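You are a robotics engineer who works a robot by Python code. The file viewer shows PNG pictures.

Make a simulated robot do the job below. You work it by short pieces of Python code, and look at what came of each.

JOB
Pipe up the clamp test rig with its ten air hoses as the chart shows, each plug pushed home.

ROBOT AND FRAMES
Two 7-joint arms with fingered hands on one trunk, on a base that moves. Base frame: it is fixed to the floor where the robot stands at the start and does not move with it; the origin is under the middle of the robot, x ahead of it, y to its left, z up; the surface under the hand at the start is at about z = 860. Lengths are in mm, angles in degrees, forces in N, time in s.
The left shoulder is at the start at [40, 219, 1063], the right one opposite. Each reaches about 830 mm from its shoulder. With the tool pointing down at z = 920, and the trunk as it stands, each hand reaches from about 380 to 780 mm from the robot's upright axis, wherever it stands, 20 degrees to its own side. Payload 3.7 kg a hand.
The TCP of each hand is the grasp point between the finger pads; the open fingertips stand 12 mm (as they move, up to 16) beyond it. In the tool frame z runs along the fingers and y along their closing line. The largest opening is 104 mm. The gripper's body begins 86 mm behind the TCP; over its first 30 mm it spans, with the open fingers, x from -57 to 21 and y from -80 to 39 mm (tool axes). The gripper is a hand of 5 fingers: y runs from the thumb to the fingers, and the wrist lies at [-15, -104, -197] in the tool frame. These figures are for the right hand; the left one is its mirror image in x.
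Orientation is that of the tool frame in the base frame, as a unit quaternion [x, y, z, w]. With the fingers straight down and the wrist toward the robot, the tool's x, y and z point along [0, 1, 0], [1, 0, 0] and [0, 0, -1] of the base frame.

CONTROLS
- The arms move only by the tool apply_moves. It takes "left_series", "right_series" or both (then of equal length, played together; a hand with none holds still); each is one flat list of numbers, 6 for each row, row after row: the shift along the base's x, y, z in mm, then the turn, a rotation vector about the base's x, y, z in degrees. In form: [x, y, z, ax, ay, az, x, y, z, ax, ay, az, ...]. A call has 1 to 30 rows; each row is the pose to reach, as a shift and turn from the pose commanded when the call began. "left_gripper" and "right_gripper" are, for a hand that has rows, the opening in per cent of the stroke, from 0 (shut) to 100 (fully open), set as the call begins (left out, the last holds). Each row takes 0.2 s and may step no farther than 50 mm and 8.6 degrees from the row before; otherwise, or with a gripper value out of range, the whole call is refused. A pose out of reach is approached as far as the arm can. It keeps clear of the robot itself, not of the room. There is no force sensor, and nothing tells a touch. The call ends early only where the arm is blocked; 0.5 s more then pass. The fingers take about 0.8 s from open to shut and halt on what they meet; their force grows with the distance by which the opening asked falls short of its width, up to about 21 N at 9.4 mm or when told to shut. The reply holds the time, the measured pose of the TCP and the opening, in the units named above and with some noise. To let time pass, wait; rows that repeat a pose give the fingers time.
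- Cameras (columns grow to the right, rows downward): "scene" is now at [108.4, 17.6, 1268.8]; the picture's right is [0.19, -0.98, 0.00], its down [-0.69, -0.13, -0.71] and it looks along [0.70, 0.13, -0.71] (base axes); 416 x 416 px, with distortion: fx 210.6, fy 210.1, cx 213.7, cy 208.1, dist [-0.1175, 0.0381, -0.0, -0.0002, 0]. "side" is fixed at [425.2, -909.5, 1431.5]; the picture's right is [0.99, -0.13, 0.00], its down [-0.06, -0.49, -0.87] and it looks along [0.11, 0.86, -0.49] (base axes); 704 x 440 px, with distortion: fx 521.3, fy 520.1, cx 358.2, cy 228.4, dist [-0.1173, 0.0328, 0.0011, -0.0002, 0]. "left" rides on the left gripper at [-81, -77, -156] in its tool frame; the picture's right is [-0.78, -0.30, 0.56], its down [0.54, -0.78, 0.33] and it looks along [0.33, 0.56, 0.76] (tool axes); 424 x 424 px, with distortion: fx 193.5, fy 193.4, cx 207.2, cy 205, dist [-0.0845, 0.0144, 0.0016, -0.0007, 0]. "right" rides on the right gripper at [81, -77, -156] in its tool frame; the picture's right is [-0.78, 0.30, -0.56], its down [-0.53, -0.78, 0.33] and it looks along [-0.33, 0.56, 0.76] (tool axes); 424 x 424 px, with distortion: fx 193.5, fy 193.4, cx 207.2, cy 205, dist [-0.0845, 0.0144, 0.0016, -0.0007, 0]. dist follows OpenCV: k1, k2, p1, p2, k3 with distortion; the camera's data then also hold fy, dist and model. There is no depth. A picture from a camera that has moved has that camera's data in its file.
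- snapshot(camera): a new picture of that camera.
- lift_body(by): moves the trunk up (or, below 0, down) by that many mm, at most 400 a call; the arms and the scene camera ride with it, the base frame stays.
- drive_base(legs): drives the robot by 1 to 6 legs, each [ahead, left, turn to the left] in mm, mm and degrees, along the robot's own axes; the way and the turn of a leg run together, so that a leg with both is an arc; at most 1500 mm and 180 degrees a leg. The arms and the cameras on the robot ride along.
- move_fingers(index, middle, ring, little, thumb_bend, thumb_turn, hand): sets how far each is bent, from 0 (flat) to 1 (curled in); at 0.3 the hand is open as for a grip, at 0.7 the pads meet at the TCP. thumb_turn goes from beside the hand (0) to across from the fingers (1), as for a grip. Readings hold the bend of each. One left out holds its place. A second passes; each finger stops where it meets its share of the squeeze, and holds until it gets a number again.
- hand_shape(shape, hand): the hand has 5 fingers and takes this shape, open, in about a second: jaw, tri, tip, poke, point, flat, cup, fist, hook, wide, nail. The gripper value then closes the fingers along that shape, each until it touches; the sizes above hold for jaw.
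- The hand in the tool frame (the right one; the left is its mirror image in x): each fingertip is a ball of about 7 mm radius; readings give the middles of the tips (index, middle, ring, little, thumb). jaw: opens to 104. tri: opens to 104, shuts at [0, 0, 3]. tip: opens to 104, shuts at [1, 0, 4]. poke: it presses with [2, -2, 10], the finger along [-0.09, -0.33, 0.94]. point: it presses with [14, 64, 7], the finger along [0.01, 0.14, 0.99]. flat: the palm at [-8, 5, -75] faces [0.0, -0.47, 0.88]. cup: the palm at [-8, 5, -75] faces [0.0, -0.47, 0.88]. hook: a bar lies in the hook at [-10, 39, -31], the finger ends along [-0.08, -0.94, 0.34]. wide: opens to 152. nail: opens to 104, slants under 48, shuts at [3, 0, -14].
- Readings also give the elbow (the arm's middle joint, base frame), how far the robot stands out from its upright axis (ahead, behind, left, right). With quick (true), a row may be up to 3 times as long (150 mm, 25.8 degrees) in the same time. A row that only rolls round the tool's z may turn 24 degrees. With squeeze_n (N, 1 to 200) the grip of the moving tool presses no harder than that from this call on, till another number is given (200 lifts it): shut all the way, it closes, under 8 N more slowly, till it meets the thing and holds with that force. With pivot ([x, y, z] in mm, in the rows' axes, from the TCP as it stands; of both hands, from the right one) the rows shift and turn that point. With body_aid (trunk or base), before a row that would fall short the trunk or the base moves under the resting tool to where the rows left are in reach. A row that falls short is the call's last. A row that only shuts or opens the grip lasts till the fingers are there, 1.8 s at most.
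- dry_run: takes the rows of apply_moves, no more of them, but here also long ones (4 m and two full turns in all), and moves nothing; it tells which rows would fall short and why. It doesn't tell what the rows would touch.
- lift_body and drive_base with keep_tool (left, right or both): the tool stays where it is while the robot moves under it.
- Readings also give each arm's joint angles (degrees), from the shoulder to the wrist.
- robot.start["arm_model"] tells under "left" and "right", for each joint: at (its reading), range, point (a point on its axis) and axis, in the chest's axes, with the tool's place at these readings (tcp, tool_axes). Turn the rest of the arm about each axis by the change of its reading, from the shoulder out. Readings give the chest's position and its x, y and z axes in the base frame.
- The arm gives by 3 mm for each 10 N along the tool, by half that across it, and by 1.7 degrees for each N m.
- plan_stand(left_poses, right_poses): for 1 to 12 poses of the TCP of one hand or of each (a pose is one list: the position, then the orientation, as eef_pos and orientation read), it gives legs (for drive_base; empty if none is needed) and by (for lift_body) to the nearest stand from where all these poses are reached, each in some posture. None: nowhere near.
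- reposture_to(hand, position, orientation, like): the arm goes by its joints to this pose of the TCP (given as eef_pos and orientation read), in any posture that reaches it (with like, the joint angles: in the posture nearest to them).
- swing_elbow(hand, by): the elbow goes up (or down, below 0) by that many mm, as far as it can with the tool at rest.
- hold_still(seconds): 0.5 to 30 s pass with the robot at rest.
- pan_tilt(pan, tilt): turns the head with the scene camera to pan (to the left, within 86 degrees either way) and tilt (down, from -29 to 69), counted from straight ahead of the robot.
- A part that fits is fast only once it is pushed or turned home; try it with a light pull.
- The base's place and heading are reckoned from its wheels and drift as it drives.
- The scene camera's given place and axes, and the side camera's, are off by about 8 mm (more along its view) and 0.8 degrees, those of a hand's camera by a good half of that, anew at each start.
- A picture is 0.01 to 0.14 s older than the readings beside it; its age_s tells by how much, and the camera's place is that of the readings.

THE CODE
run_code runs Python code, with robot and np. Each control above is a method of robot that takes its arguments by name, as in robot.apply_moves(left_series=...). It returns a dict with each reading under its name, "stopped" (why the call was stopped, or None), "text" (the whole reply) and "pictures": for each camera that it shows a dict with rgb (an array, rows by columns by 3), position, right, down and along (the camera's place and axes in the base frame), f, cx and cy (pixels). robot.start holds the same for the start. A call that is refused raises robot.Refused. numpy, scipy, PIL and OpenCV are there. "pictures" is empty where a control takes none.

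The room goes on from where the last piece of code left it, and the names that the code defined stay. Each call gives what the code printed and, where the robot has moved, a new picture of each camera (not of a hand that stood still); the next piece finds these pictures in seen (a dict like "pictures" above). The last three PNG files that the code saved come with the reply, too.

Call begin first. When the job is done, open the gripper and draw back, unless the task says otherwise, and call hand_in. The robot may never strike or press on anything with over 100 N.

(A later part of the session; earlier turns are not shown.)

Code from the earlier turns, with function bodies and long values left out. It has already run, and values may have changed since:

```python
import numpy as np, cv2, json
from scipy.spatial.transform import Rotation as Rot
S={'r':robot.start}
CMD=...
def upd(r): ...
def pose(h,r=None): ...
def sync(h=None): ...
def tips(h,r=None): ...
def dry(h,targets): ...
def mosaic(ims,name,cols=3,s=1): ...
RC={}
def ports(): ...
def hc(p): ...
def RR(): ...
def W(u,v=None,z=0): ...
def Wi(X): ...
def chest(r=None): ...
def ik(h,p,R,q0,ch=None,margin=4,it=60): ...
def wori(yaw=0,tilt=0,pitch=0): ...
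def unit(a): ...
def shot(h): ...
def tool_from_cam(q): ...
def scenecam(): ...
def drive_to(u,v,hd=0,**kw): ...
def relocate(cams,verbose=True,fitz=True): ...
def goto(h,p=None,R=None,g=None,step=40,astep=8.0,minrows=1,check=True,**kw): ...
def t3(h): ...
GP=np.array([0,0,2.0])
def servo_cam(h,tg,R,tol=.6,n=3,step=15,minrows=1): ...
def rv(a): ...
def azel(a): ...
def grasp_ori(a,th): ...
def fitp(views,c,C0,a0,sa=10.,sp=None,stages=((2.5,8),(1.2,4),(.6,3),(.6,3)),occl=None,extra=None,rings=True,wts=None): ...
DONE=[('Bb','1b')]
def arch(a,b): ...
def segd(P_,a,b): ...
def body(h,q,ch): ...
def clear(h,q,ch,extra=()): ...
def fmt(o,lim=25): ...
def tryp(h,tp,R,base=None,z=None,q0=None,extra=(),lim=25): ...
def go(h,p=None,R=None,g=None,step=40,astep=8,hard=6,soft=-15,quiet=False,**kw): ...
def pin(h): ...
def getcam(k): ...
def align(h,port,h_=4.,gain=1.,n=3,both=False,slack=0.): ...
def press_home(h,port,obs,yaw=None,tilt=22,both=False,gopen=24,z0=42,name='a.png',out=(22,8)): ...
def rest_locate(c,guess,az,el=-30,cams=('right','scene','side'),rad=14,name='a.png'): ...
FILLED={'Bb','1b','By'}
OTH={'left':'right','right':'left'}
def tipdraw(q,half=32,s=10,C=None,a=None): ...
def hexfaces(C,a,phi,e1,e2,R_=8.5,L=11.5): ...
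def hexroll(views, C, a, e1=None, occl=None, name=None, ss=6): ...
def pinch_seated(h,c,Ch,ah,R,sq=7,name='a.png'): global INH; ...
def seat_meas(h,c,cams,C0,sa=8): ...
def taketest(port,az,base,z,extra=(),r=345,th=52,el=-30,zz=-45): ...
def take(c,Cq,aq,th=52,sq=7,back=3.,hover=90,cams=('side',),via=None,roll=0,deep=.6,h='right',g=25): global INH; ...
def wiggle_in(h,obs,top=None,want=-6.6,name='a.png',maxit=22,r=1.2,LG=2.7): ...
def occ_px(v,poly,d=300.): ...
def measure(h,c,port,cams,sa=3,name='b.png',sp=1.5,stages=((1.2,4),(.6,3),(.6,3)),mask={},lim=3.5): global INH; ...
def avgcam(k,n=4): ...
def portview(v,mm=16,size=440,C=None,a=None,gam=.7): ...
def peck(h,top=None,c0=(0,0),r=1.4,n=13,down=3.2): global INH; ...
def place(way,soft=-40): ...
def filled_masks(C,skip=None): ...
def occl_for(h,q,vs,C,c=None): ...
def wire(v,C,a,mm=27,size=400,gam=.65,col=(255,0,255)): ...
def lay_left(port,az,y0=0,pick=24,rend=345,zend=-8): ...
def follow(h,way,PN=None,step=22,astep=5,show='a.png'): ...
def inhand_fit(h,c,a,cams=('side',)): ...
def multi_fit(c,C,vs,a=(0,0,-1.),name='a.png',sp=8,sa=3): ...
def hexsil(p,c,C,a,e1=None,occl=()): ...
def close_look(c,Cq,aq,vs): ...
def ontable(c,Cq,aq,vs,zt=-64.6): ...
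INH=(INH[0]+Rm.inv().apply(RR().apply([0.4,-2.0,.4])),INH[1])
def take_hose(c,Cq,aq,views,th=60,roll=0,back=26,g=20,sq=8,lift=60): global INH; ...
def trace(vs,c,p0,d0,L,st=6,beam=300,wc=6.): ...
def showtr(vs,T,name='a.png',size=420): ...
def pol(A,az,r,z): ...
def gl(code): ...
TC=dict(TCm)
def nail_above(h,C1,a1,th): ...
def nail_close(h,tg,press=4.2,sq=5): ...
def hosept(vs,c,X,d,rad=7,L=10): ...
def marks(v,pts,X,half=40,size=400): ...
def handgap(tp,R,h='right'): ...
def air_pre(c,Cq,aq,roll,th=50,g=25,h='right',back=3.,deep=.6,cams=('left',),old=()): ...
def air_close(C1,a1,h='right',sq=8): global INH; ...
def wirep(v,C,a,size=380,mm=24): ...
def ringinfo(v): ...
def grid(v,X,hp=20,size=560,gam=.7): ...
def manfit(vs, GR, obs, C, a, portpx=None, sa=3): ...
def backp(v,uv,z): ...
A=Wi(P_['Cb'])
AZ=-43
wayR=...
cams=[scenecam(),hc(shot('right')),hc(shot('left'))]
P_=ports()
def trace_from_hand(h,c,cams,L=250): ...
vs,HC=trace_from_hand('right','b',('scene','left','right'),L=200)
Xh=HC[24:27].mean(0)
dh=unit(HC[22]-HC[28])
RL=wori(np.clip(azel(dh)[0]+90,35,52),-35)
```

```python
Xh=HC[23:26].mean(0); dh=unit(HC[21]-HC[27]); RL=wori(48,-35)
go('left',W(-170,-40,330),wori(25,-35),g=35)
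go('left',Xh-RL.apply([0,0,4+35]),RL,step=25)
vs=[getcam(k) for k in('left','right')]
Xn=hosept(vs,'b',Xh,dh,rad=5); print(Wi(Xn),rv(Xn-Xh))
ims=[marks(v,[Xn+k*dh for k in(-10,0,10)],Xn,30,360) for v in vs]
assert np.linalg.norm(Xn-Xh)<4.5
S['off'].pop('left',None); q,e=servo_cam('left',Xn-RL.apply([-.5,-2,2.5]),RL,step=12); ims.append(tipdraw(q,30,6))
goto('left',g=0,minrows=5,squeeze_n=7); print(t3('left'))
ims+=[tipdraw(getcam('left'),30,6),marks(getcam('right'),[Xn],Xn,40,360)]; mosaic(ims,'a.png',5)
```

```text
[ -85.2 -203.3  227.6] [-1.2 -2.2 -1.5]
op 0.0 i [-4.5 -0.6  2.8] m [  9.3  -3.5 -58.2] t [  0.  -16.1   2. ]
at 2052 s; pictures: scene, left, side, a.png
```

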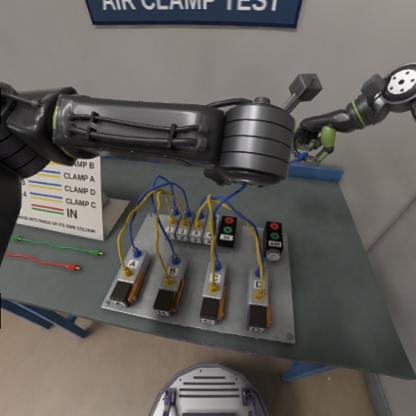

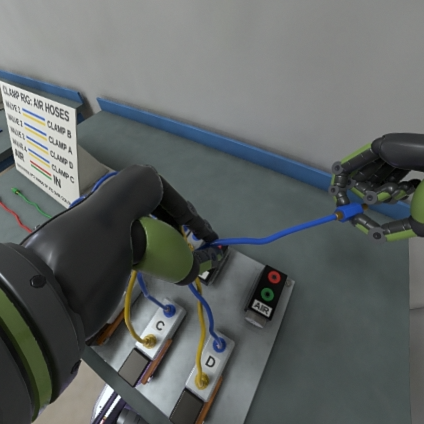

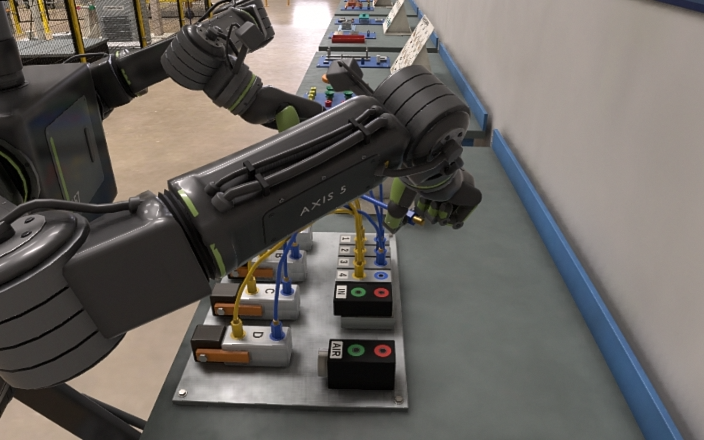

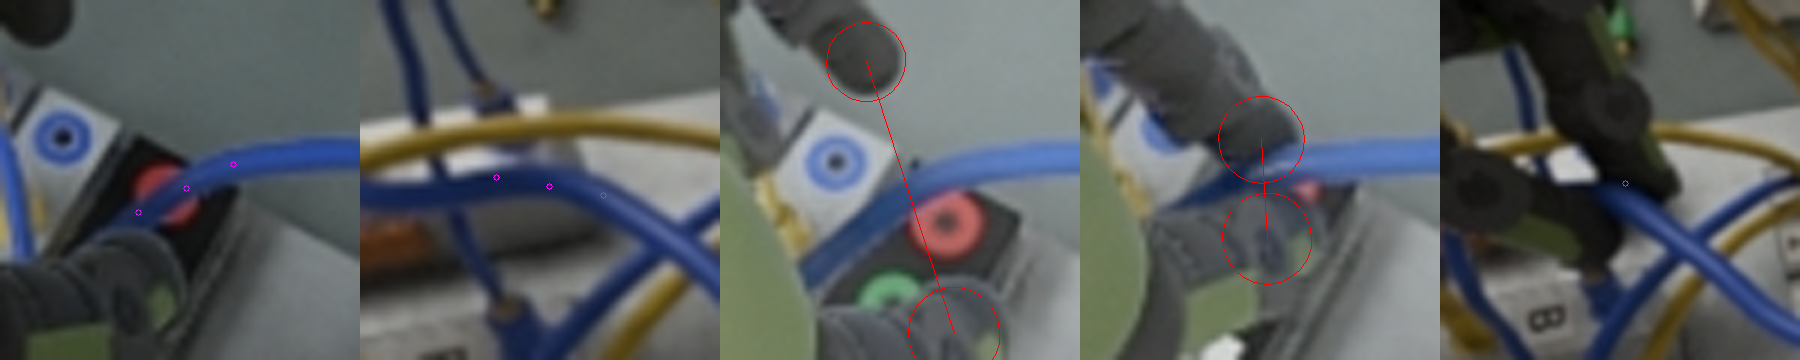

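```python
follow('right',[(*pol(A,AZ,238,185),47,36),(*pol(A,AZ,215,135),47,55)],step=12,astep=3,show=None)
goto('right',g=36,minrows=5)
R=CMD['right'][1]; goto('right',CMD['right'][0]+R.apply([0,0,-30]),step=12)
go('right',W(*pol(A,AZ,270,130)),wori(47,45),step=15)
go('right',W(*pol(A,AZ,300,115)),wori(47,25),step=15)
upd(robot.hand_shape(shape='tip',hand='right')); sync(); goto('right',g=25,minrows=3)
upd(robot.hold_still(seconds=6)); print(t3('left'))
Cq,aq,vs=rest_locate('b',W(*pol(A,AZ,212,124)),AZ,-58,cams=('right','left'),rad=16)
upd(robot.hold_still(seconds=1))
Cq,aq,vs=rest_locate('b',Cq,*azel(aq),cams=('right','left'),rad=8)
```

```text
26.3 26.3 
op 0.0 i [-4.5 -0.6  2.8] m [  8.9  -1.7 -58.1] t [  0.  -16.1   2. ]
rest [ -23.  -301.3  129.9] (np.float64(-49.0), np.float64(-59.4)) [2.1 2.1] 0.175
rest [ -23.1 -301.3  129.8] (np.float64(-49.3), np.float64(-59.3)) [1.9 1.9] 0.179
at 2072 s; pictures: scene, right, side, a.png
```

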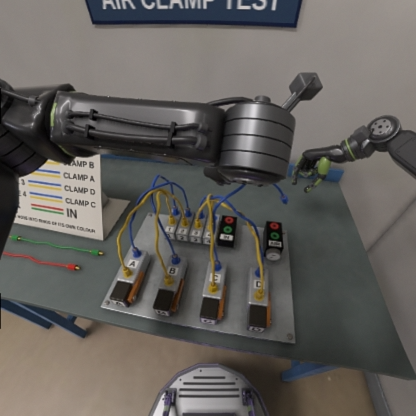

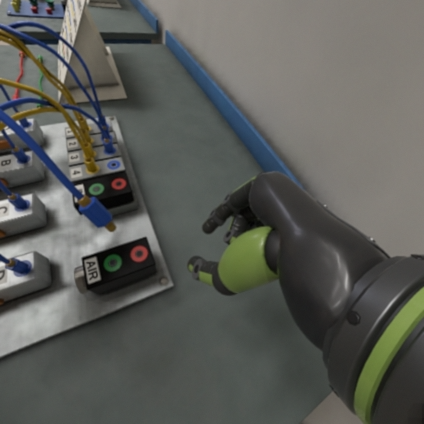

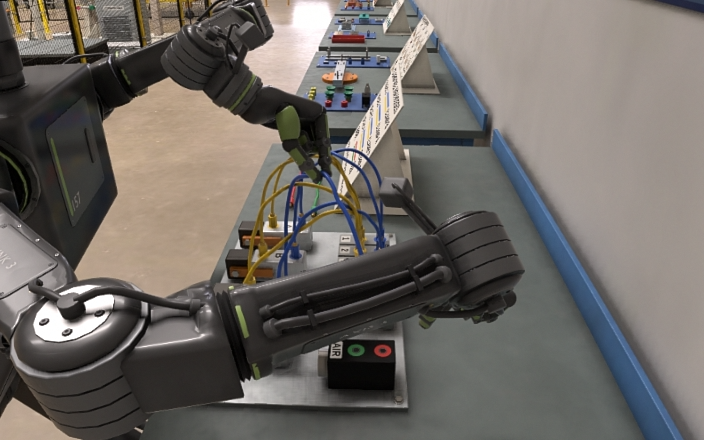

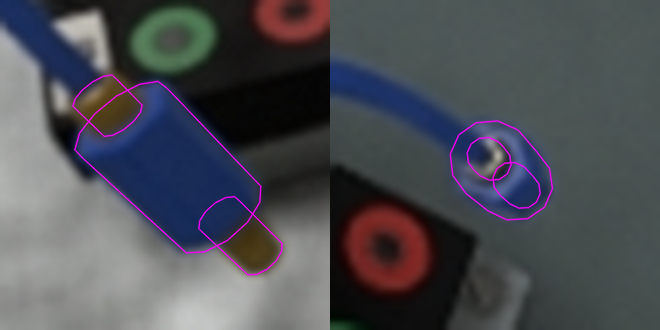

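```python
def air_look(c,Cq,aq,vs):
    az=azel(aq)[0]; R=grasp_ori(aq,48); out=RR().apply([np.cos(np.radians(az)),np.sin(np.radians(az)),0])
    go('right',Cq+out*70+[0,0,20],R,step=15); go('right',Cq+out*30+[0,0,10],R,step=15); upd(robot.hold_still(seconds=1))
    v2=getcam('right'); vs=[v2,getcam('left'),vs[0]]; Cq,aq,e=fitp(vs,c,Cq,aq,sa=3); print(Wi(Cq),azel(aq),round(e,3)); e1=np.cross([0,0,1],aq)
    hexsil(v2,c,Cq,aq,e1); hexsil(vs[2],c,Cq,aq,e1); f=hexroll([v2,vs[2]],Cq,aq,e1=e1,name='b.png'); mosaic([wire(v,Cq,aq,size=330) for v in vs],'a.png',3)
    return Cq,aq,vs
Cq,aq,vs=air_look('b',Cq,aq,vs)
```

```text
[ -23.1 -301.2  129.7] (np.float64(-48.1), np.float64(-60.9)) 0.176
outline: flat at 15.0 ratio 2.68 [1.8, 2.2, 2.5, 2.7, 2.7, 2.5, 2.1, 1.7, 1.3, 1.0, 1.1, 1.4]
outline: flat at -30.0 ratio 1.17 [1.0, 1.1, 1.2, 1.2, 1.1, 1.1, 1.1, 1.1, 1.1, 1.0, 1.0, 1.0]
flat at 24.0 [(21.0, 13.0), (24.0, 26.8)]
at 2075 s; pictures: scene, right, side, b.png, a.png
```

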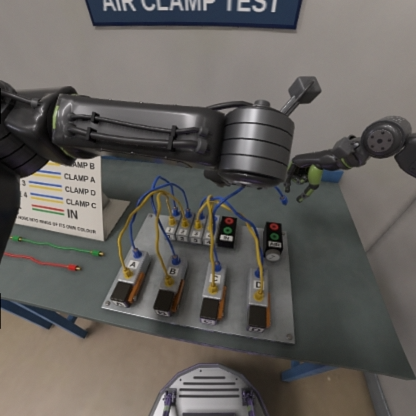

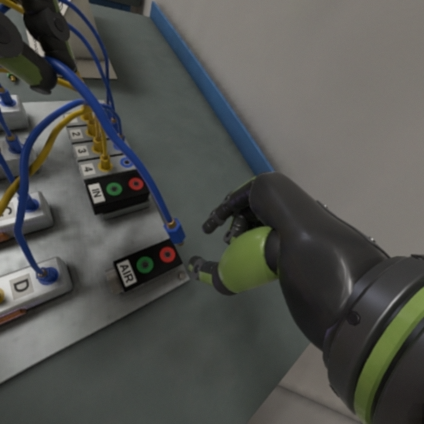

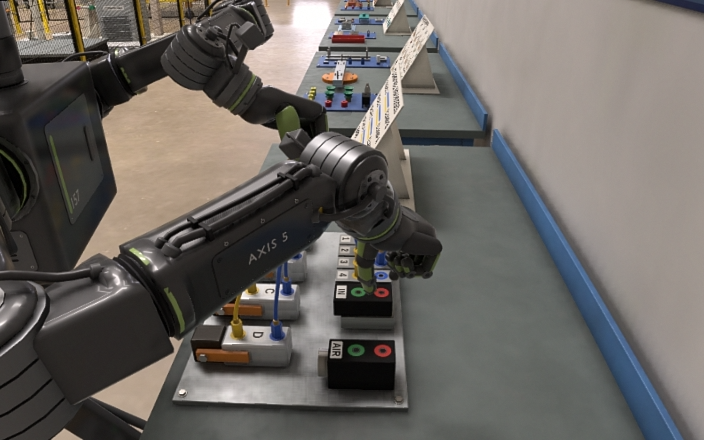

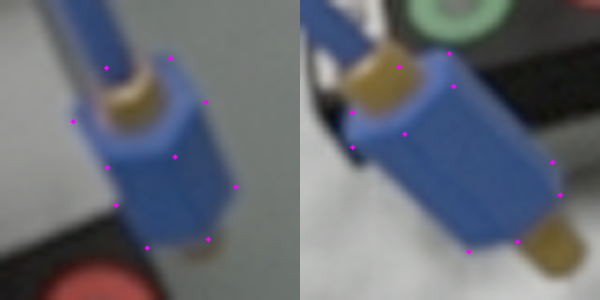

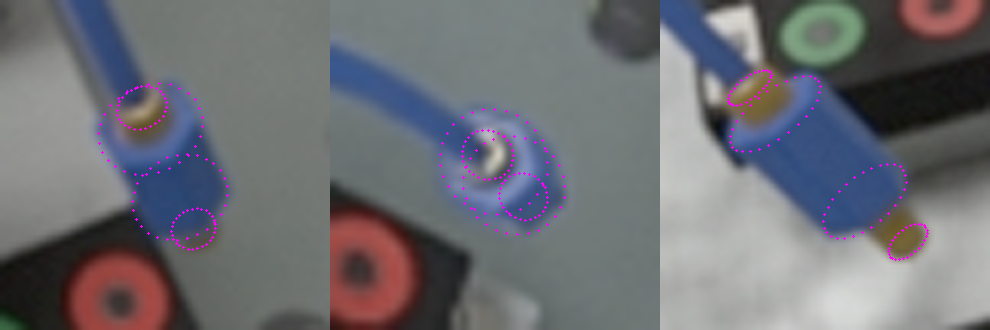

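```python
for roll in(-40,-36,20):
  for th in (51,47,44):
    R=Rot.from_rotvec(-aq*np.radians(roll))*grasp_ori(aq,th); print(roll,th,handgap(Cq-R.apply(GP),R),tryp('right',Cq-R.apply(GP),R,q0=S['r']['right_joint angles']),dry('right',[(Cq-R.apply(GP),R)])['text'][:22])
for yaw in (45,55):
  for t_ in(39,44): R=wori(yaw,t_); print(yaw,t_,tryp('right',P_['4b']+[0,0,17]-R.apply(GP),R,q0=S['r']['right_joint angles'],lim=40))
```

```text
-40 51 (39, 'cam', 'thumb') clear j4=129 every row is in reach

-40 47 (51, 'cam', 'thumb') clear j4=129 every row is in reach

-40 44 (59, 'cam', 'wrist') clear j4=128 every row is in reach

-36 51 (43, 'cam', 'thumb') clear j4=127 every row is in reach

-36 47 (55, 'cam', 'thumb') clear j4=127 every row is in reach

-36 44 (64, 'cam', 'thumb') clear j4=126 every row is in reach

20 51 (88, 'cam', 'cam') clear j4=89 every row is in reach

20 47 (96, 'cam', 'cam') clear j4=86 every row is in reach

20 44 (102, 'cam', 'cam') clear j4=84 every row is in reach

45 39 blk:thumb39 j4=71
45 44 blk:thumb36 j4=68
55 39 blk:thumb39 j4=60
55 44 blk:thumb37 j4=55
at 2075 s; pictures: scene, side
```

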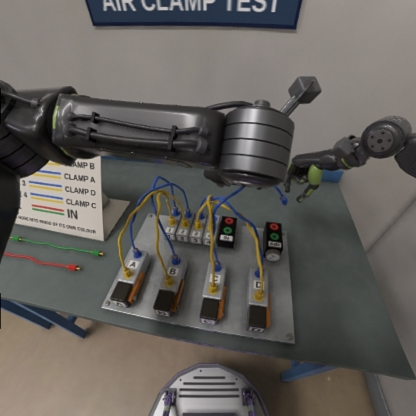

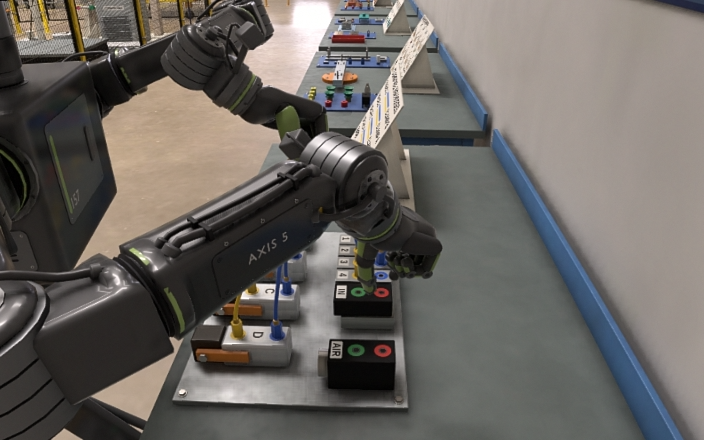

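```python
C1,a1=air_pre('b',Cq,aq,-39,th=50,old=(vs[2],vs[0]))
```

```text
refit [-0.  -0.   0.3] (np.float64(-48.3), np.float64(-60.2)) 0.177
resid [0.  0.1 0.5]
at 2080 s; pictures: scene, right, side, a.png
```

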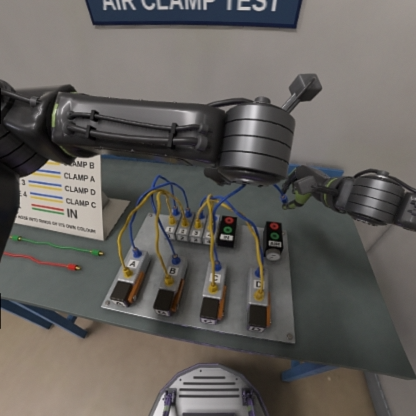

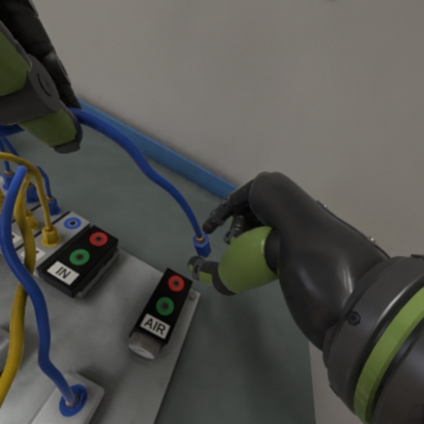

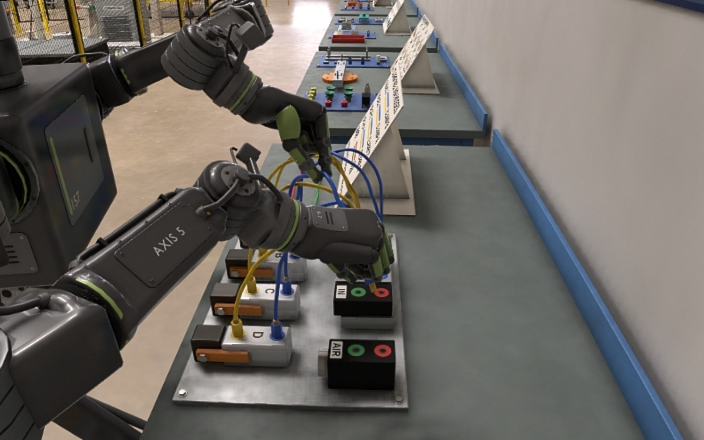

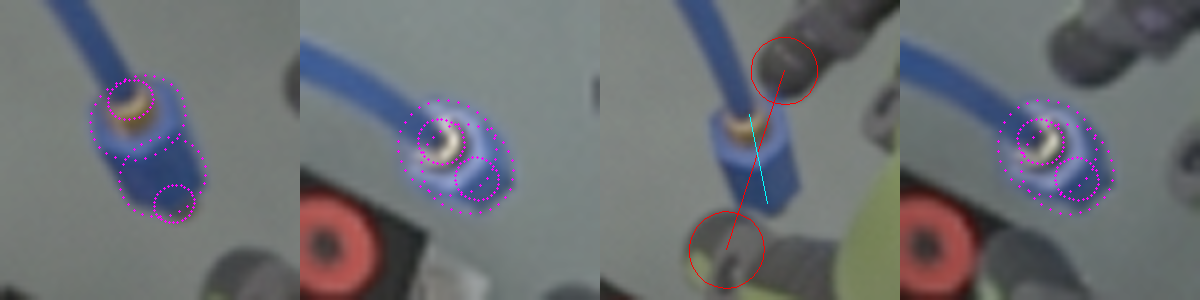

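```python
im=air_close(C1,a1); T=tips('right'); d_=np.linalg.norm(T[0]-T[4]); print('d',d_)
assert 21<d_<26
goto('left',g=40,minrows=5)
go('left',CMD['left'][0]+RL.apply([0,0,-45]),step=15)
go('left',W(-150,-40,320),wori(10,-30))
go('left',W(-40,70,290),wori(-30,-8,12))
for cand in ((40,110,60,-45,0,22),(70,90,60,-45,0,22),(90,70,60,-55,0,22),(110,40,50,-60,-10,20)):
    R=wori(*cand[3:]); tp=W(*cand[:3]); print(cand,tryp('left',tp,R,q0=S['r']['left_joint angles'],lim=30),'cam',Wi(tp+R.apply(TC['left'])).round(),dry('left',[(tp,R)])['text'][:22].strip())
mosaic([im],'a.png',1)
```

```text
op 9.3 i [ 0.8 12.1  3.6] m [ -7.9  -2.6 -58.1] t [  0.2 -12.7   3.5]
(array([-1.4, -0.3,  6.1]), array([-0.6, -0. ,  0.8]))
d 24.807458555845656
(40, 110, 60, -45, 0, 22) chart:wrist0 j4=69 cam [-110.  145.  176.] every row is in reach
(70, 90, 60, -45, 0, 22) chart:wrist-10 j4=62 cam [-80. 125. 176.] every row is in reach
(90, 70, 60, -55, 0, 22) chart:wrist-25 j4=41 cam [-52. 131. 176.] every row is in reach
(110, 40, 50, -60, -10, 20) short27 chart:fore-21 j4=26 cam [ -1. 127. 181.] left hand would fall s
at 2088 s; pictures: scene, right, left, side, a.png
```

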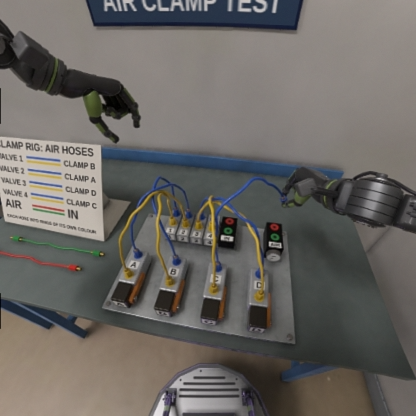

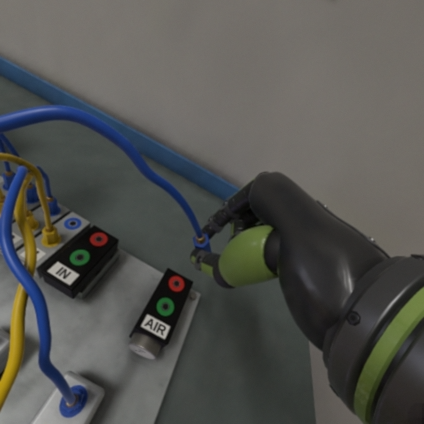

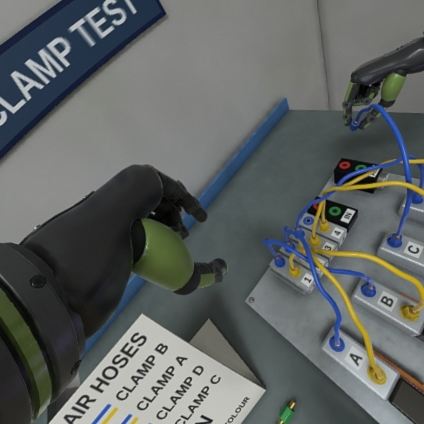

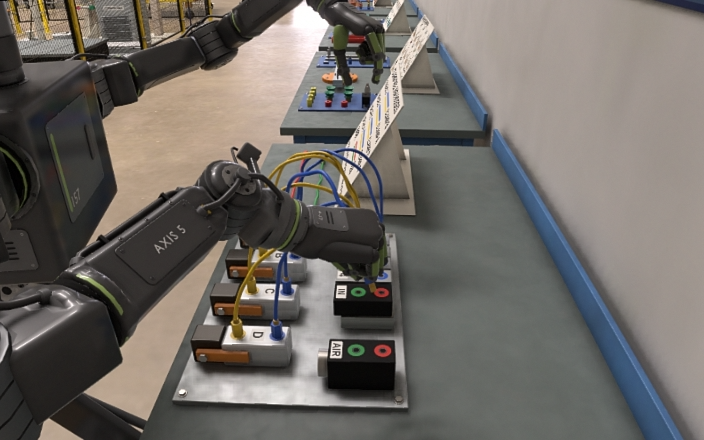

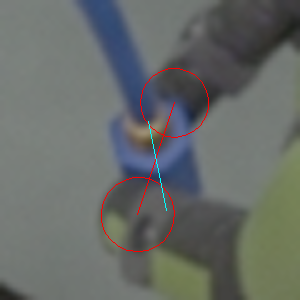

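```python
port=P_['4b']; COL='b'
go('left',W(10,112,170),wori(-45,0,22),step=25); go('left',W(12,112,65),wori(-45,0,22),step=20,g=25)
place([(0,-270,125,12,160),(20,-220,112,25,172),(22,-175,88,38,180),(14,-140,64,48,180),(0,-120,44,52,180)])
vs=[getcam(k) for k in('right','left','scene','side')]
t,R=tool_from_cam(vs[0]); C=t+R.apply(INH[0]); a=R.apply(INH[1])
mosaic([wirep(v,C,a,400,34) for v in vs],'a.png',4); print([(v.get('fit') or [0])[0] for v in vs],rv(C+24*a-port))
```

```text
23.7 23.7 24.8 24.8 24.8 
[2, 0, 2, 3] [ 0.6  1.3 21.9]
at 2099 s; pictures: scene, right, left, side, a.png
```

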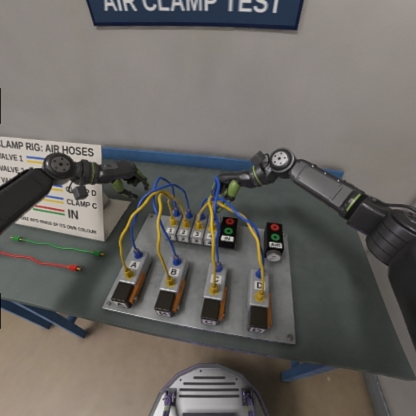

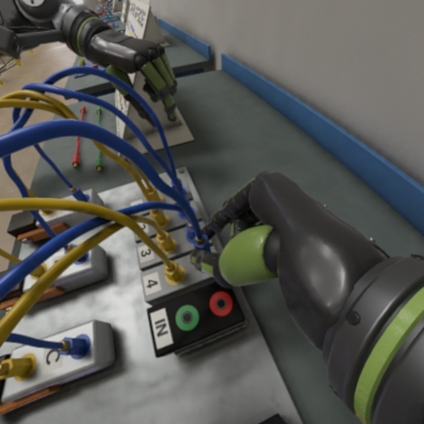

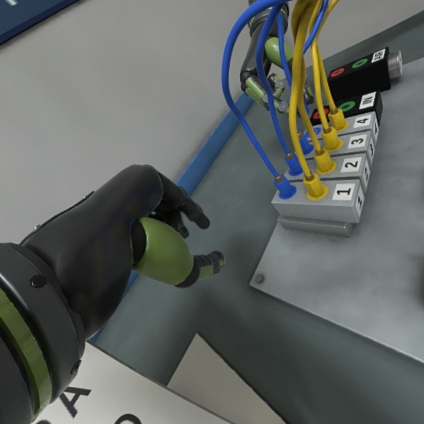

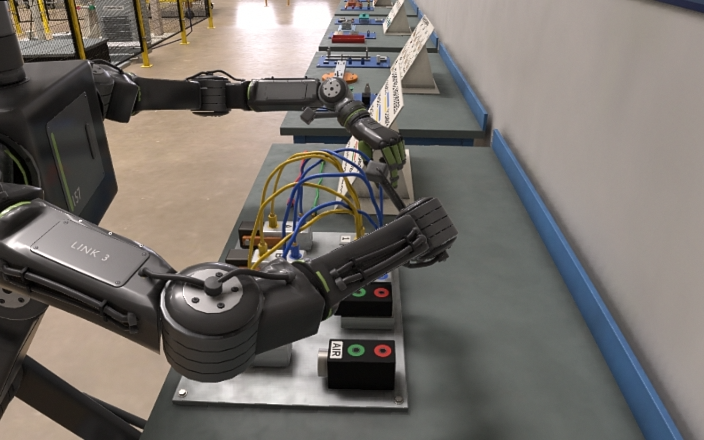

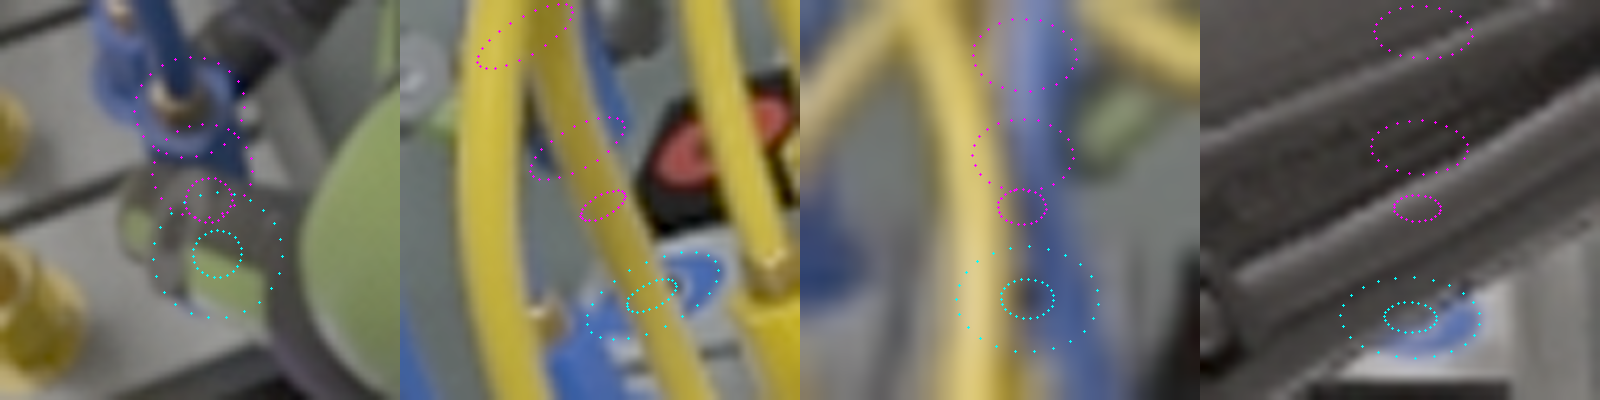

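```python
def observer_search(Xr,extra,n=4000,seed=0,box=((-330,200),(-260,130),(20,280)),h='left',top=8,zs=(0,12,25,40)):
    rng=np.random.default_rng(seed); pts=np.vstack([np.array([np.interp(np.linspace(0,1,120),np.linspace(0,1,len(A_)),A_[:,k]) for k in range(3)]).T for A_ in [arch(a,b) for a,b in list(DONE)+list(extra)]])
    pts=pts[np.hypot(*(pts-Xr)[:,:2].T)+np.clip(pts[:,2]-Xr[2]-70,0,None)>12]
    ch=chest(); O=body(OTH[h],S['r'][OTH[h]+'_joint angles'],ch); cand=[]
    for i in range(n):
        tp=np.array([rng.uniform(*b) for b in box]); an=(rng.uniform(-60,50),rng.uniform(-50,30),rng.uniform(-20,30)); R=wori(*an); cam=W(*tp)+R.apply(TC[h]); Rc=R.as_matrix()@RC[h]
        d=(W(*Xr)+[0,0,15]-cam)@Rc
        if d[2]<100: continue
        x,y=d[0]/d[2],d[1]/d[2]
        if np.hypot(x,y)>.8 or not(x>.15 or y<-.3): continue
        cr=Wi(cam); cl=min(segd(pts,Xr+[0,0,z],cr).min() for z in zs); dist=np.linalg.norm(d); el=np.degrees(np.arcsin((cr-Xr)[2]/np.linalg.norm(cr-Xr)))
        oc=min(segd(np.linspace(a,b,8),Xr+[0,0,8],cr).min()-r for k,(a,b,r) in O.items() if k not in('thumb','index'))
        if cl<13 or el>58 or oc<0: continue
        cand.append((dist+2*el,tp,an,cl,el,cr,dist))
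    cand.sort(key=lambda c:c[0]); k=0
    for s,tp,an,cl,el,cr,dist in cand[:150]:
        q,e,p_=ik(h,W(*tp),wori(*an),S['r'][h+'_joint angles'],ch); o=clear(h,q,ch,extra)
        if e>1 or q[3]<25 or min(v[0] for v in o.values())<18 or handgap(W(*tp),wori(*an),h)[0]<40: continue
        print(tp.round().tolist(),np.round(an).tolist(),'cam',cr.round().tolist(),'dist',round(dist),'el',round(el),'los',round(cl),fmt(o,35)); k+=1
        if k>=top: break
observer_search(Wi(port),[('Cb','4b')],n=20000)
print(Wi(np.array(S['r']['right_elbow'])))
```

```text
[-175.1 -487.2  202.8]
at 2099 s; pictures: none, as the robot has not moved
```

```python
upd(robot.swing_elbow(hand='right',by=70)); sync(); print(Wi(np.array(S['r']['right_elbow'])),t3('right'))
ch=chest(); Xr=Wi(port); extra=[('Cb','4b')]
pts=np.vstack([np.array([np.interp(np.linspace(0,1,120),np.linspace(0,1,len(A_)),A_[:,k]) for k in range(3)]).T for A_ in [arch(a,b) for a,b in list(DONE)+extra]]); pts=pts[np.hypot(*(pts-Xr)[:,:2].T)>14]
rng=np.random.default_rng(1); res=[]
for i in range(2500):
    tp=np.array([rng.uniform(40,260),rng.uniform(-60,130),rng.uniform(10,200)]); an=(rng.uniform(-60,20),rng.uniform(-40,25),rng.uniform(-25,30)); R=wori(*an); cam=W(*tp)+R.apply(TC['left']); d=(port+[0,0,15]-cam)@(R.as_matrix()@RC['left'])
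    if d[2]<100 or np.hypot(d[0],d[1])/d[2]>1.05: continue
    cr=Wi(cam); cl=min(segd(pts,Xr+[0,0,z],cr).min() for z in(0,12,25,40))
    if cl>11: res.append((np.linalg.norm(d),tp,an,cr,cl,d[:2]/d[2]))
res.sort(key=lambda r:r[0]); print(len(res)); k=0
for dist,tp,an,cr,cl,xy in res[:120]:
    q,e,p_=ik('left',W(*tp),wori(*an),S['r']['left_joint angles'],ch); o=clear('left',q,ch,extra)
    if e<1 and q[3]>15 and min(v[0] for v in o.values())>10:
        print(tp.round().tolist(),np.round(an).tolist(),'cam',cr.round().tolist(),round(dist),round(cl),xy.round(2),fmt(o,30),round(q[3])); k+=1
        if k>9: break
vs=[getcam(k) for k in('right','side')]; t,R=tool_from_cam(vs[0]); C=t+R.apply(INH[0]); a=R.apply(INH[1]); mosaic([wirep(v,C,a,400,34) for v in vs],'a.png',2)
```

```text
[-163.5 -480.3  268.1] op 6.8 i [ 1.  10.8  3.7] m [ -7.6  -2.  -58.7] t [  0.7 -14.    2.9]
394
[52.0, -24.0, 33.0] [10.0, 20.0, -10.0] cam [20.0, -161.0, 165.0] 157 38 [0.7 0.3] Bb1b:fore16 Ab2b:thumb16 By1y:fore25 Ay2y:fore29 60
[96.0, -41.0, 15.0] [-18.0, 9.0, -18.0] cam [34.0, -131.0, 174.0] 163 38 [0.9 0.2] Bb1b:fore20 Ab2b:fore25 29
[96.0, -40.0, 16.0] [2.0, 8.0, -10.0] cam [50.0, -144.0, 172.0] 167 38 [0.8 0.6] Bb1b:fore12 Ab2b:fore16 Ay2y:fore25 By1y:fore26 46
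[101.0, -57.0, 43.0] [-14.0, 11.0, 1.0] cam [-3.0, -143.0, 180.0] 167 18 [0.8 0.5] Cb4b:cam14 Bb1b:fore15 Ab2b:fore20 Ay2y:fore29 By1y:fore29 63
[47.0, -55.0, 34.0] [3.0, 5.0, -21.0] cam [31.0, -150.0, 201.0] 191 37 [0.5 0.2] Ab2b:thumb24 51
[68.0, -19.0, 20.0] [12.0, -6.0, -14.0] cam [47.0, -91.0, 198.0] 191 31 [0.8 0.5] Bb1b:wrist13 Ab2b:wrist25 59
[85.0, -43.0, 36.0] [15.0, 11.0, -14.0] cam [71.0, -160.0, 188.0] 192 38 [0.7 0.6] Bb1b:fore29 38
[55.0, -59.0, 43.0] [5.0, 10.0, -21.0] cam [41.0, -167.0, 202.0] 197 38 [0.5 0.3] clear 45
[91.0, -56.0, 18.0] [-23.0, -26.0, -1.0] cam [21.0, -31.0, 196.0] 203 12 [0.7 0.3] clear 39
[63.0, 15.0, 36.0] [-16.0, -3.0, -18.0] cam [19.0, -50.0, 212.0] 210 14 [ 0.9 -0.1] clear 48
at 2100 s; pictures: scene, side, a.png
```

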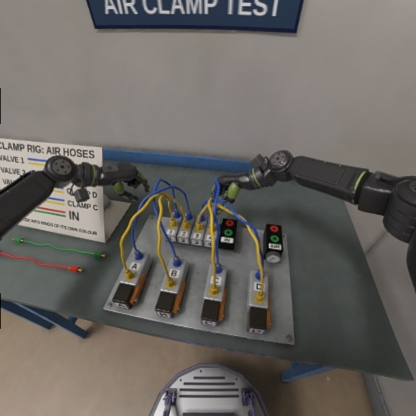

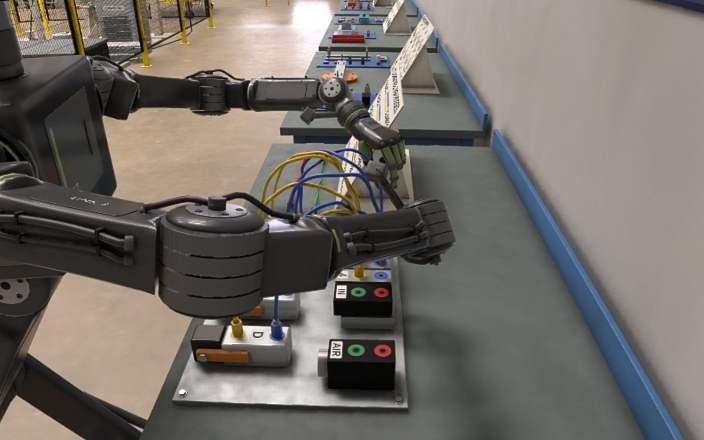

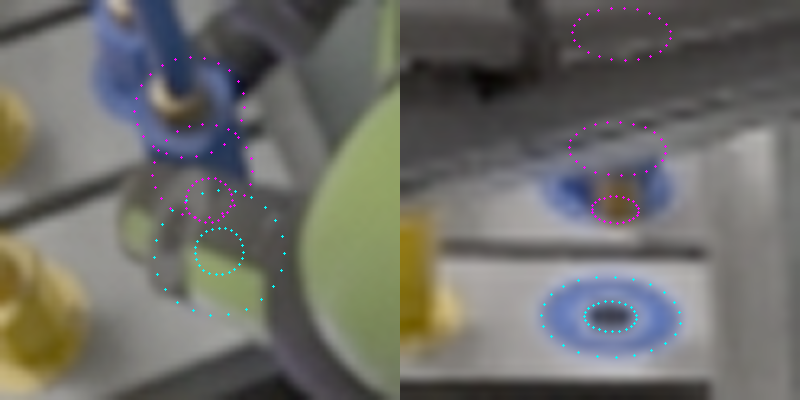

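```python
align('right',port,4,1.)
vs=[getcam(k) for k in('right','left','side')]; t,R=tool_from_cam(vs[0]); C=t+R.apply(INH[0]); a=R.apply(INH[1])
mosaic([wire(vs[0],C,a)]+[wirep(v,C,a,400,26) for v in vs[1:]],'a.png',3); print([(v.get('fit') or [0])[0] for v in vs],rv(C+24*a-port),Wi(np.array(S['r']['right_elbow'])))
```

```text
[2, 0, 4] [ 0.2 -0.1  4.6] [-164.7 -481.9  255.7]
at 2102 s; pictures: scene, right, side, a.png
```

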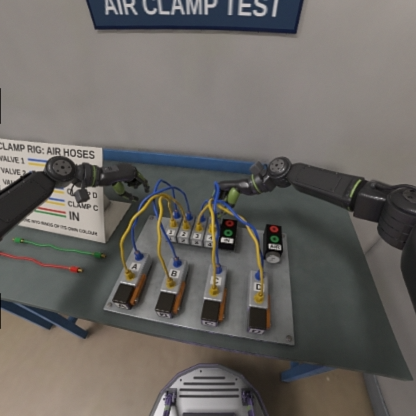

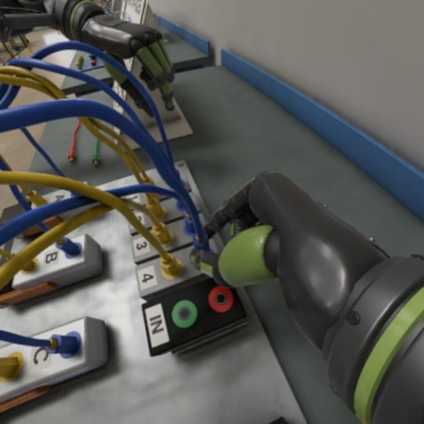

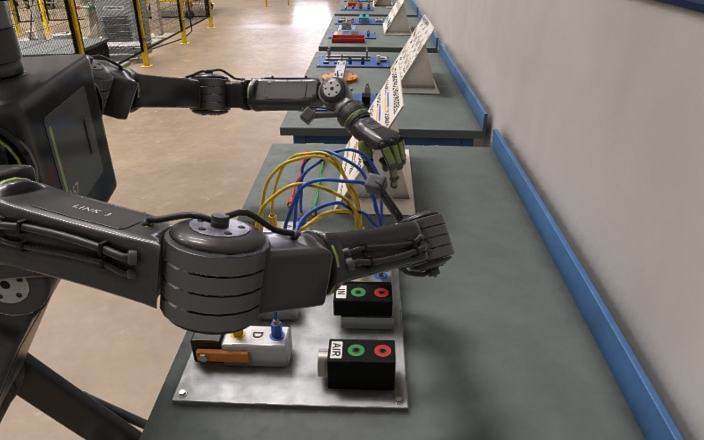

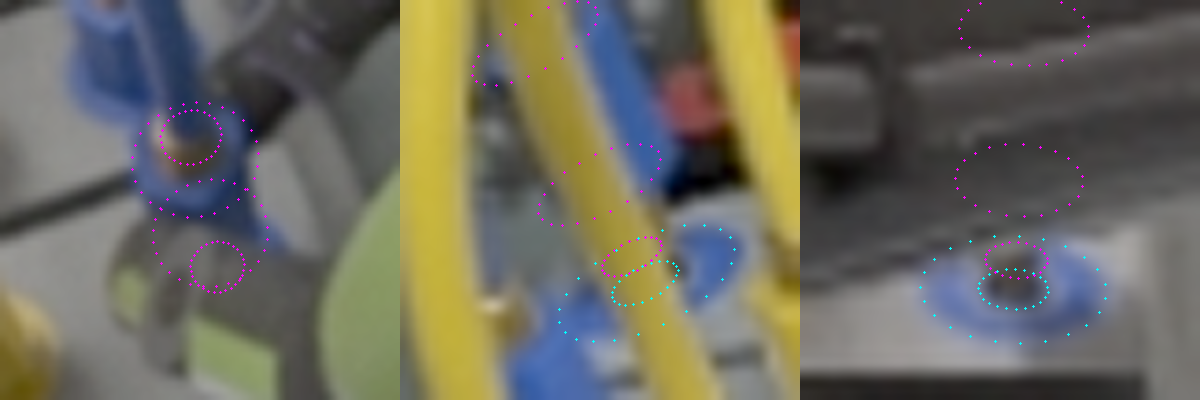

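```python
ok=peck('right',None,c0=(.5,.3))
if ok: print(wiggle_in('right',('left','side')))
```

```text
peck IN [0.3 0.4]->[ 0.4 -0.  -2.4] d24
in: [ 0.2  0.1 -4.5] l-0.0 d23.8 | [ 0.1  0.3 -6.8] l-0.4 d23.8 | [-0.4  0.5 -7.6] l0.9 d23.8 | [ 0.8  0.1 -8.5] l1.7 d23.6 | [-0.  -0.3 -9. ] l2.2 d25.5
(-9.0, 2.2, 25.5)
at 2108 s; pictures: scene, right, side, a.png
```

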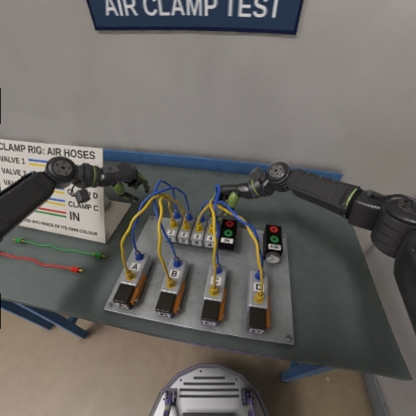

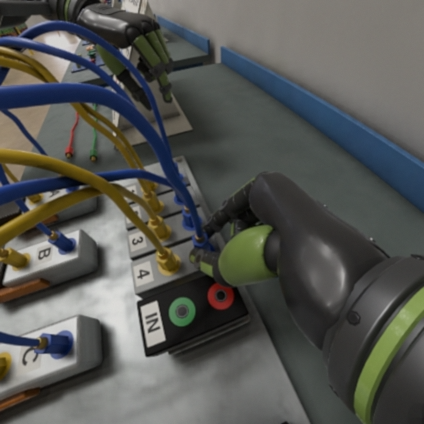

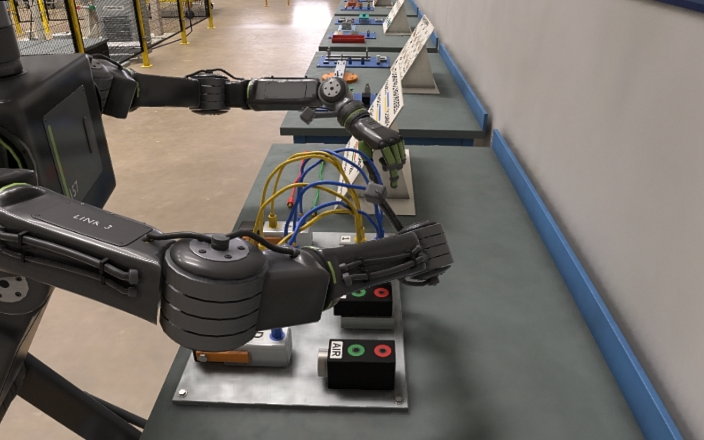

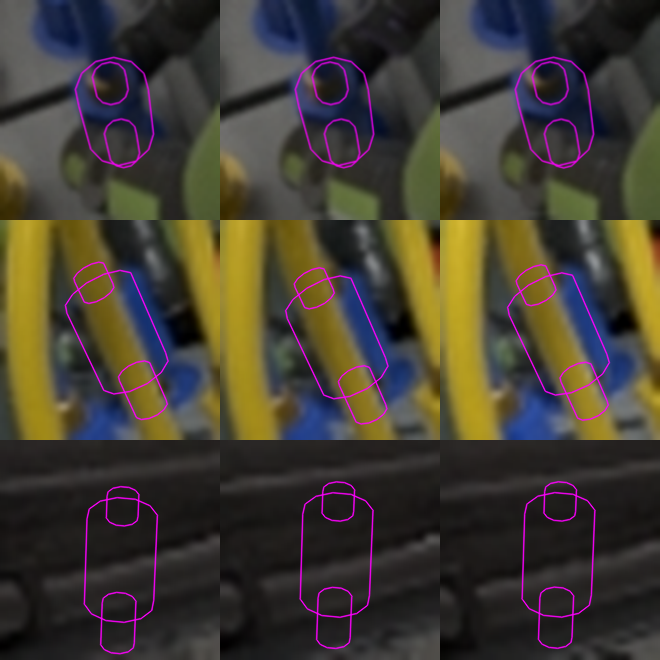

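```python
press_home('right',port,'side',yaw=50,tilt=26,gopen=23)
```

```text
press [(42.8, 3.9), (42.2, 6.4), (40.9, 8.1), (39.4, 8.6), (37.0, 8.2), (36.9, 10.0), (34.9, 10.0)] op 0.0 i [2.4 4.  4.1] m [ -9.6  -3.4 -54.8] t [  0.9 -12.2   4.1]
at 2122 s; pictures: scene, right, side, a.png
```

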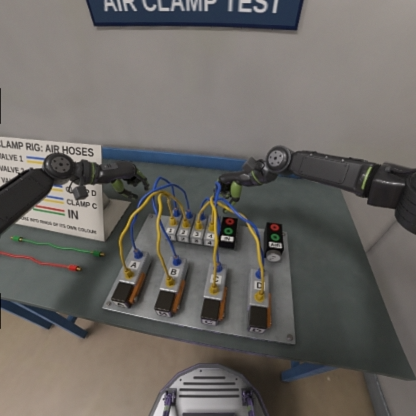

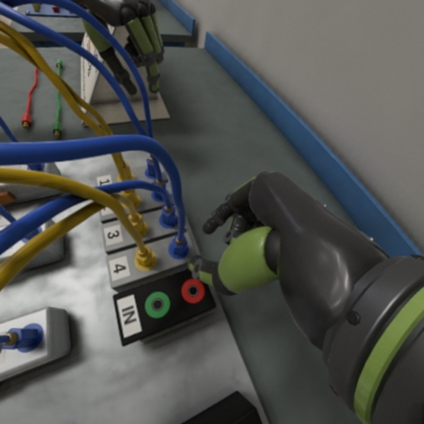

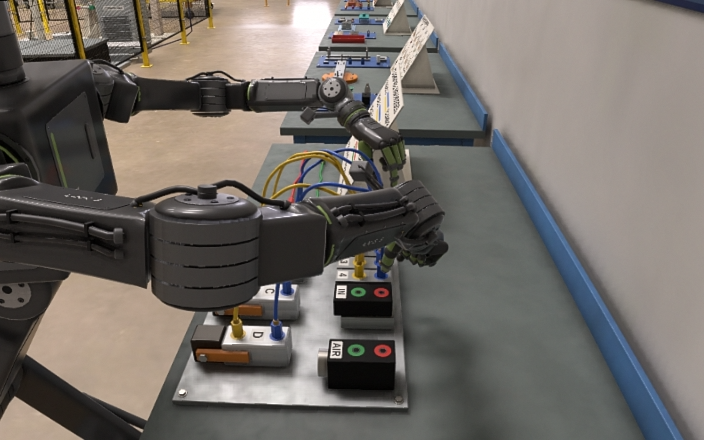

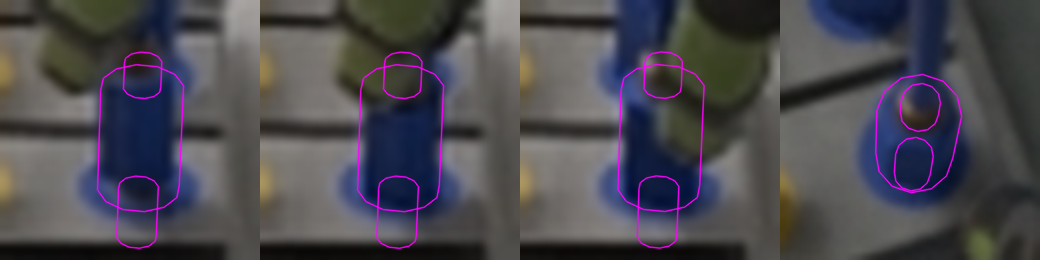

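```python
FILLED.add('4b'); DONE.append(('Cb','4b'))
go('right',W(35,-200,90),wori(48,28),step=20,soft=-40)
go('right',W(20,-400,150),wori(30,15))
go('left',W(10,112,170),wori(-45,0,22),step=25)
go('left',W(-60,90,290),wori(-30,-8,12))
go('left',W(-230,150,280),wori(-5,-25))
from scipy.optimize import minimize
def droop(L,P,w,pin=None,N=28,kend=1.,th0=None,floor=None):
    ds=L/N
    def shape(th):
        x=np.cumsum(np.sin(th[:N]))*ds; z=np.cumsum(np.cos(th[:N]))*ds; return x,z,x[-1]+17.5*np.sin(th[N]),z[-1]+17.5*np.cos(th[N])
    def E(th):
        x,z,px,pz=shape(th); d=np.diff(np.r_[0,th]); k=np.ones(N+1); k[0]=k[-1]=kend
        e=.5*(k*d**2).sum()/ds+w*ds*z.sum()+P*pz
        if pin: s=pin[0]/ds-1; e+=1e-3*((np.interp(s,np.arange(N),x)-pin[1])**2+(np.interp(s,np.arange(N),z)-pin[2])**2)
        if floor is not None: e+=1e-3*(min(0,pz+24*np.cos(th[N])-4-floor)**2+min(0,z[-1]-7-floor)**2)
        return e*100
    th=minimize(E,np.linspace(.05,2.6,N+1) if th0 is None else th0,method='L-BFGS-B',options=dict(maxiter=2000,maxfun=200000)).x; x,z,px,pz=shape(th)
    return round(px),round(pz),round(90-np.degrees(th[N])),round(z.max())
for P in(3e-5,5e-5,7e-5,1e-4):
  for w in(1e-7,3e-7):
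    print(P,w,'pinned (want 221,99,-59):',droop(404,P,w,pin=(255,96,203)),'long free (want ~345,-67,-30):',droop(404,P,w,floor=-83),'short',droop(274,P,w,floor=-95))
```

```text
3e-05 1e-07 pinned (want 221,99,-59): (259, 178, -17, 206) long free (want ~345,-67,-30): (333, -62, -44, 81) short (227, 134, 3, 133)
3e-05 3e-07 pinned (want 221,99,-59): (254, 156, -26, 204) long free (want ~345,-67,-30): (358, -69, -26, 63) short (241, -7, -34, 64)
5e-05 1e-07 pinned (want 221,99,-59): (248, 144, -33, 204) long free (want ~345,-67,-30): (334, -63, -42, 80) short (236, -3, -38, 70)
5e-05 3e-07 pinned (want 221,99,-59): (241, 129, -40, 203) long free (want ~345,-67,-30): (359, -69, -24, 62) short (216, -71, -54, 51)
7e-05 1e-07 pinned (want 221,99,-59): (236, 121, -45, 203) long free (want ~345,-67,-30): (336, -63, -40, 79) short (214, -62, -55, 55)
7e-05 3e-07 pinned (want 221,99,-59): (228, 111, -49, 203) long free (want ~345,-67,-30): (360, -70, -21, 61) short (216, -72, -53, 50)
0.0001 1e-07 pinned (want 221,99,-59): (219, 100, -56, 203) long free (want ~345,-67,-30): (339, -64, -37, 77) short (211, -71, -57, 53)
0.0001 3e-07 pinned (want 221,99,-59): (213, 94, -59, 203) long free (want ~345,-67,-30): (361, -72, -18, 59) short (217, -72, -52, 50)
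at 2130 s; pictures: scene, right, left, side
```

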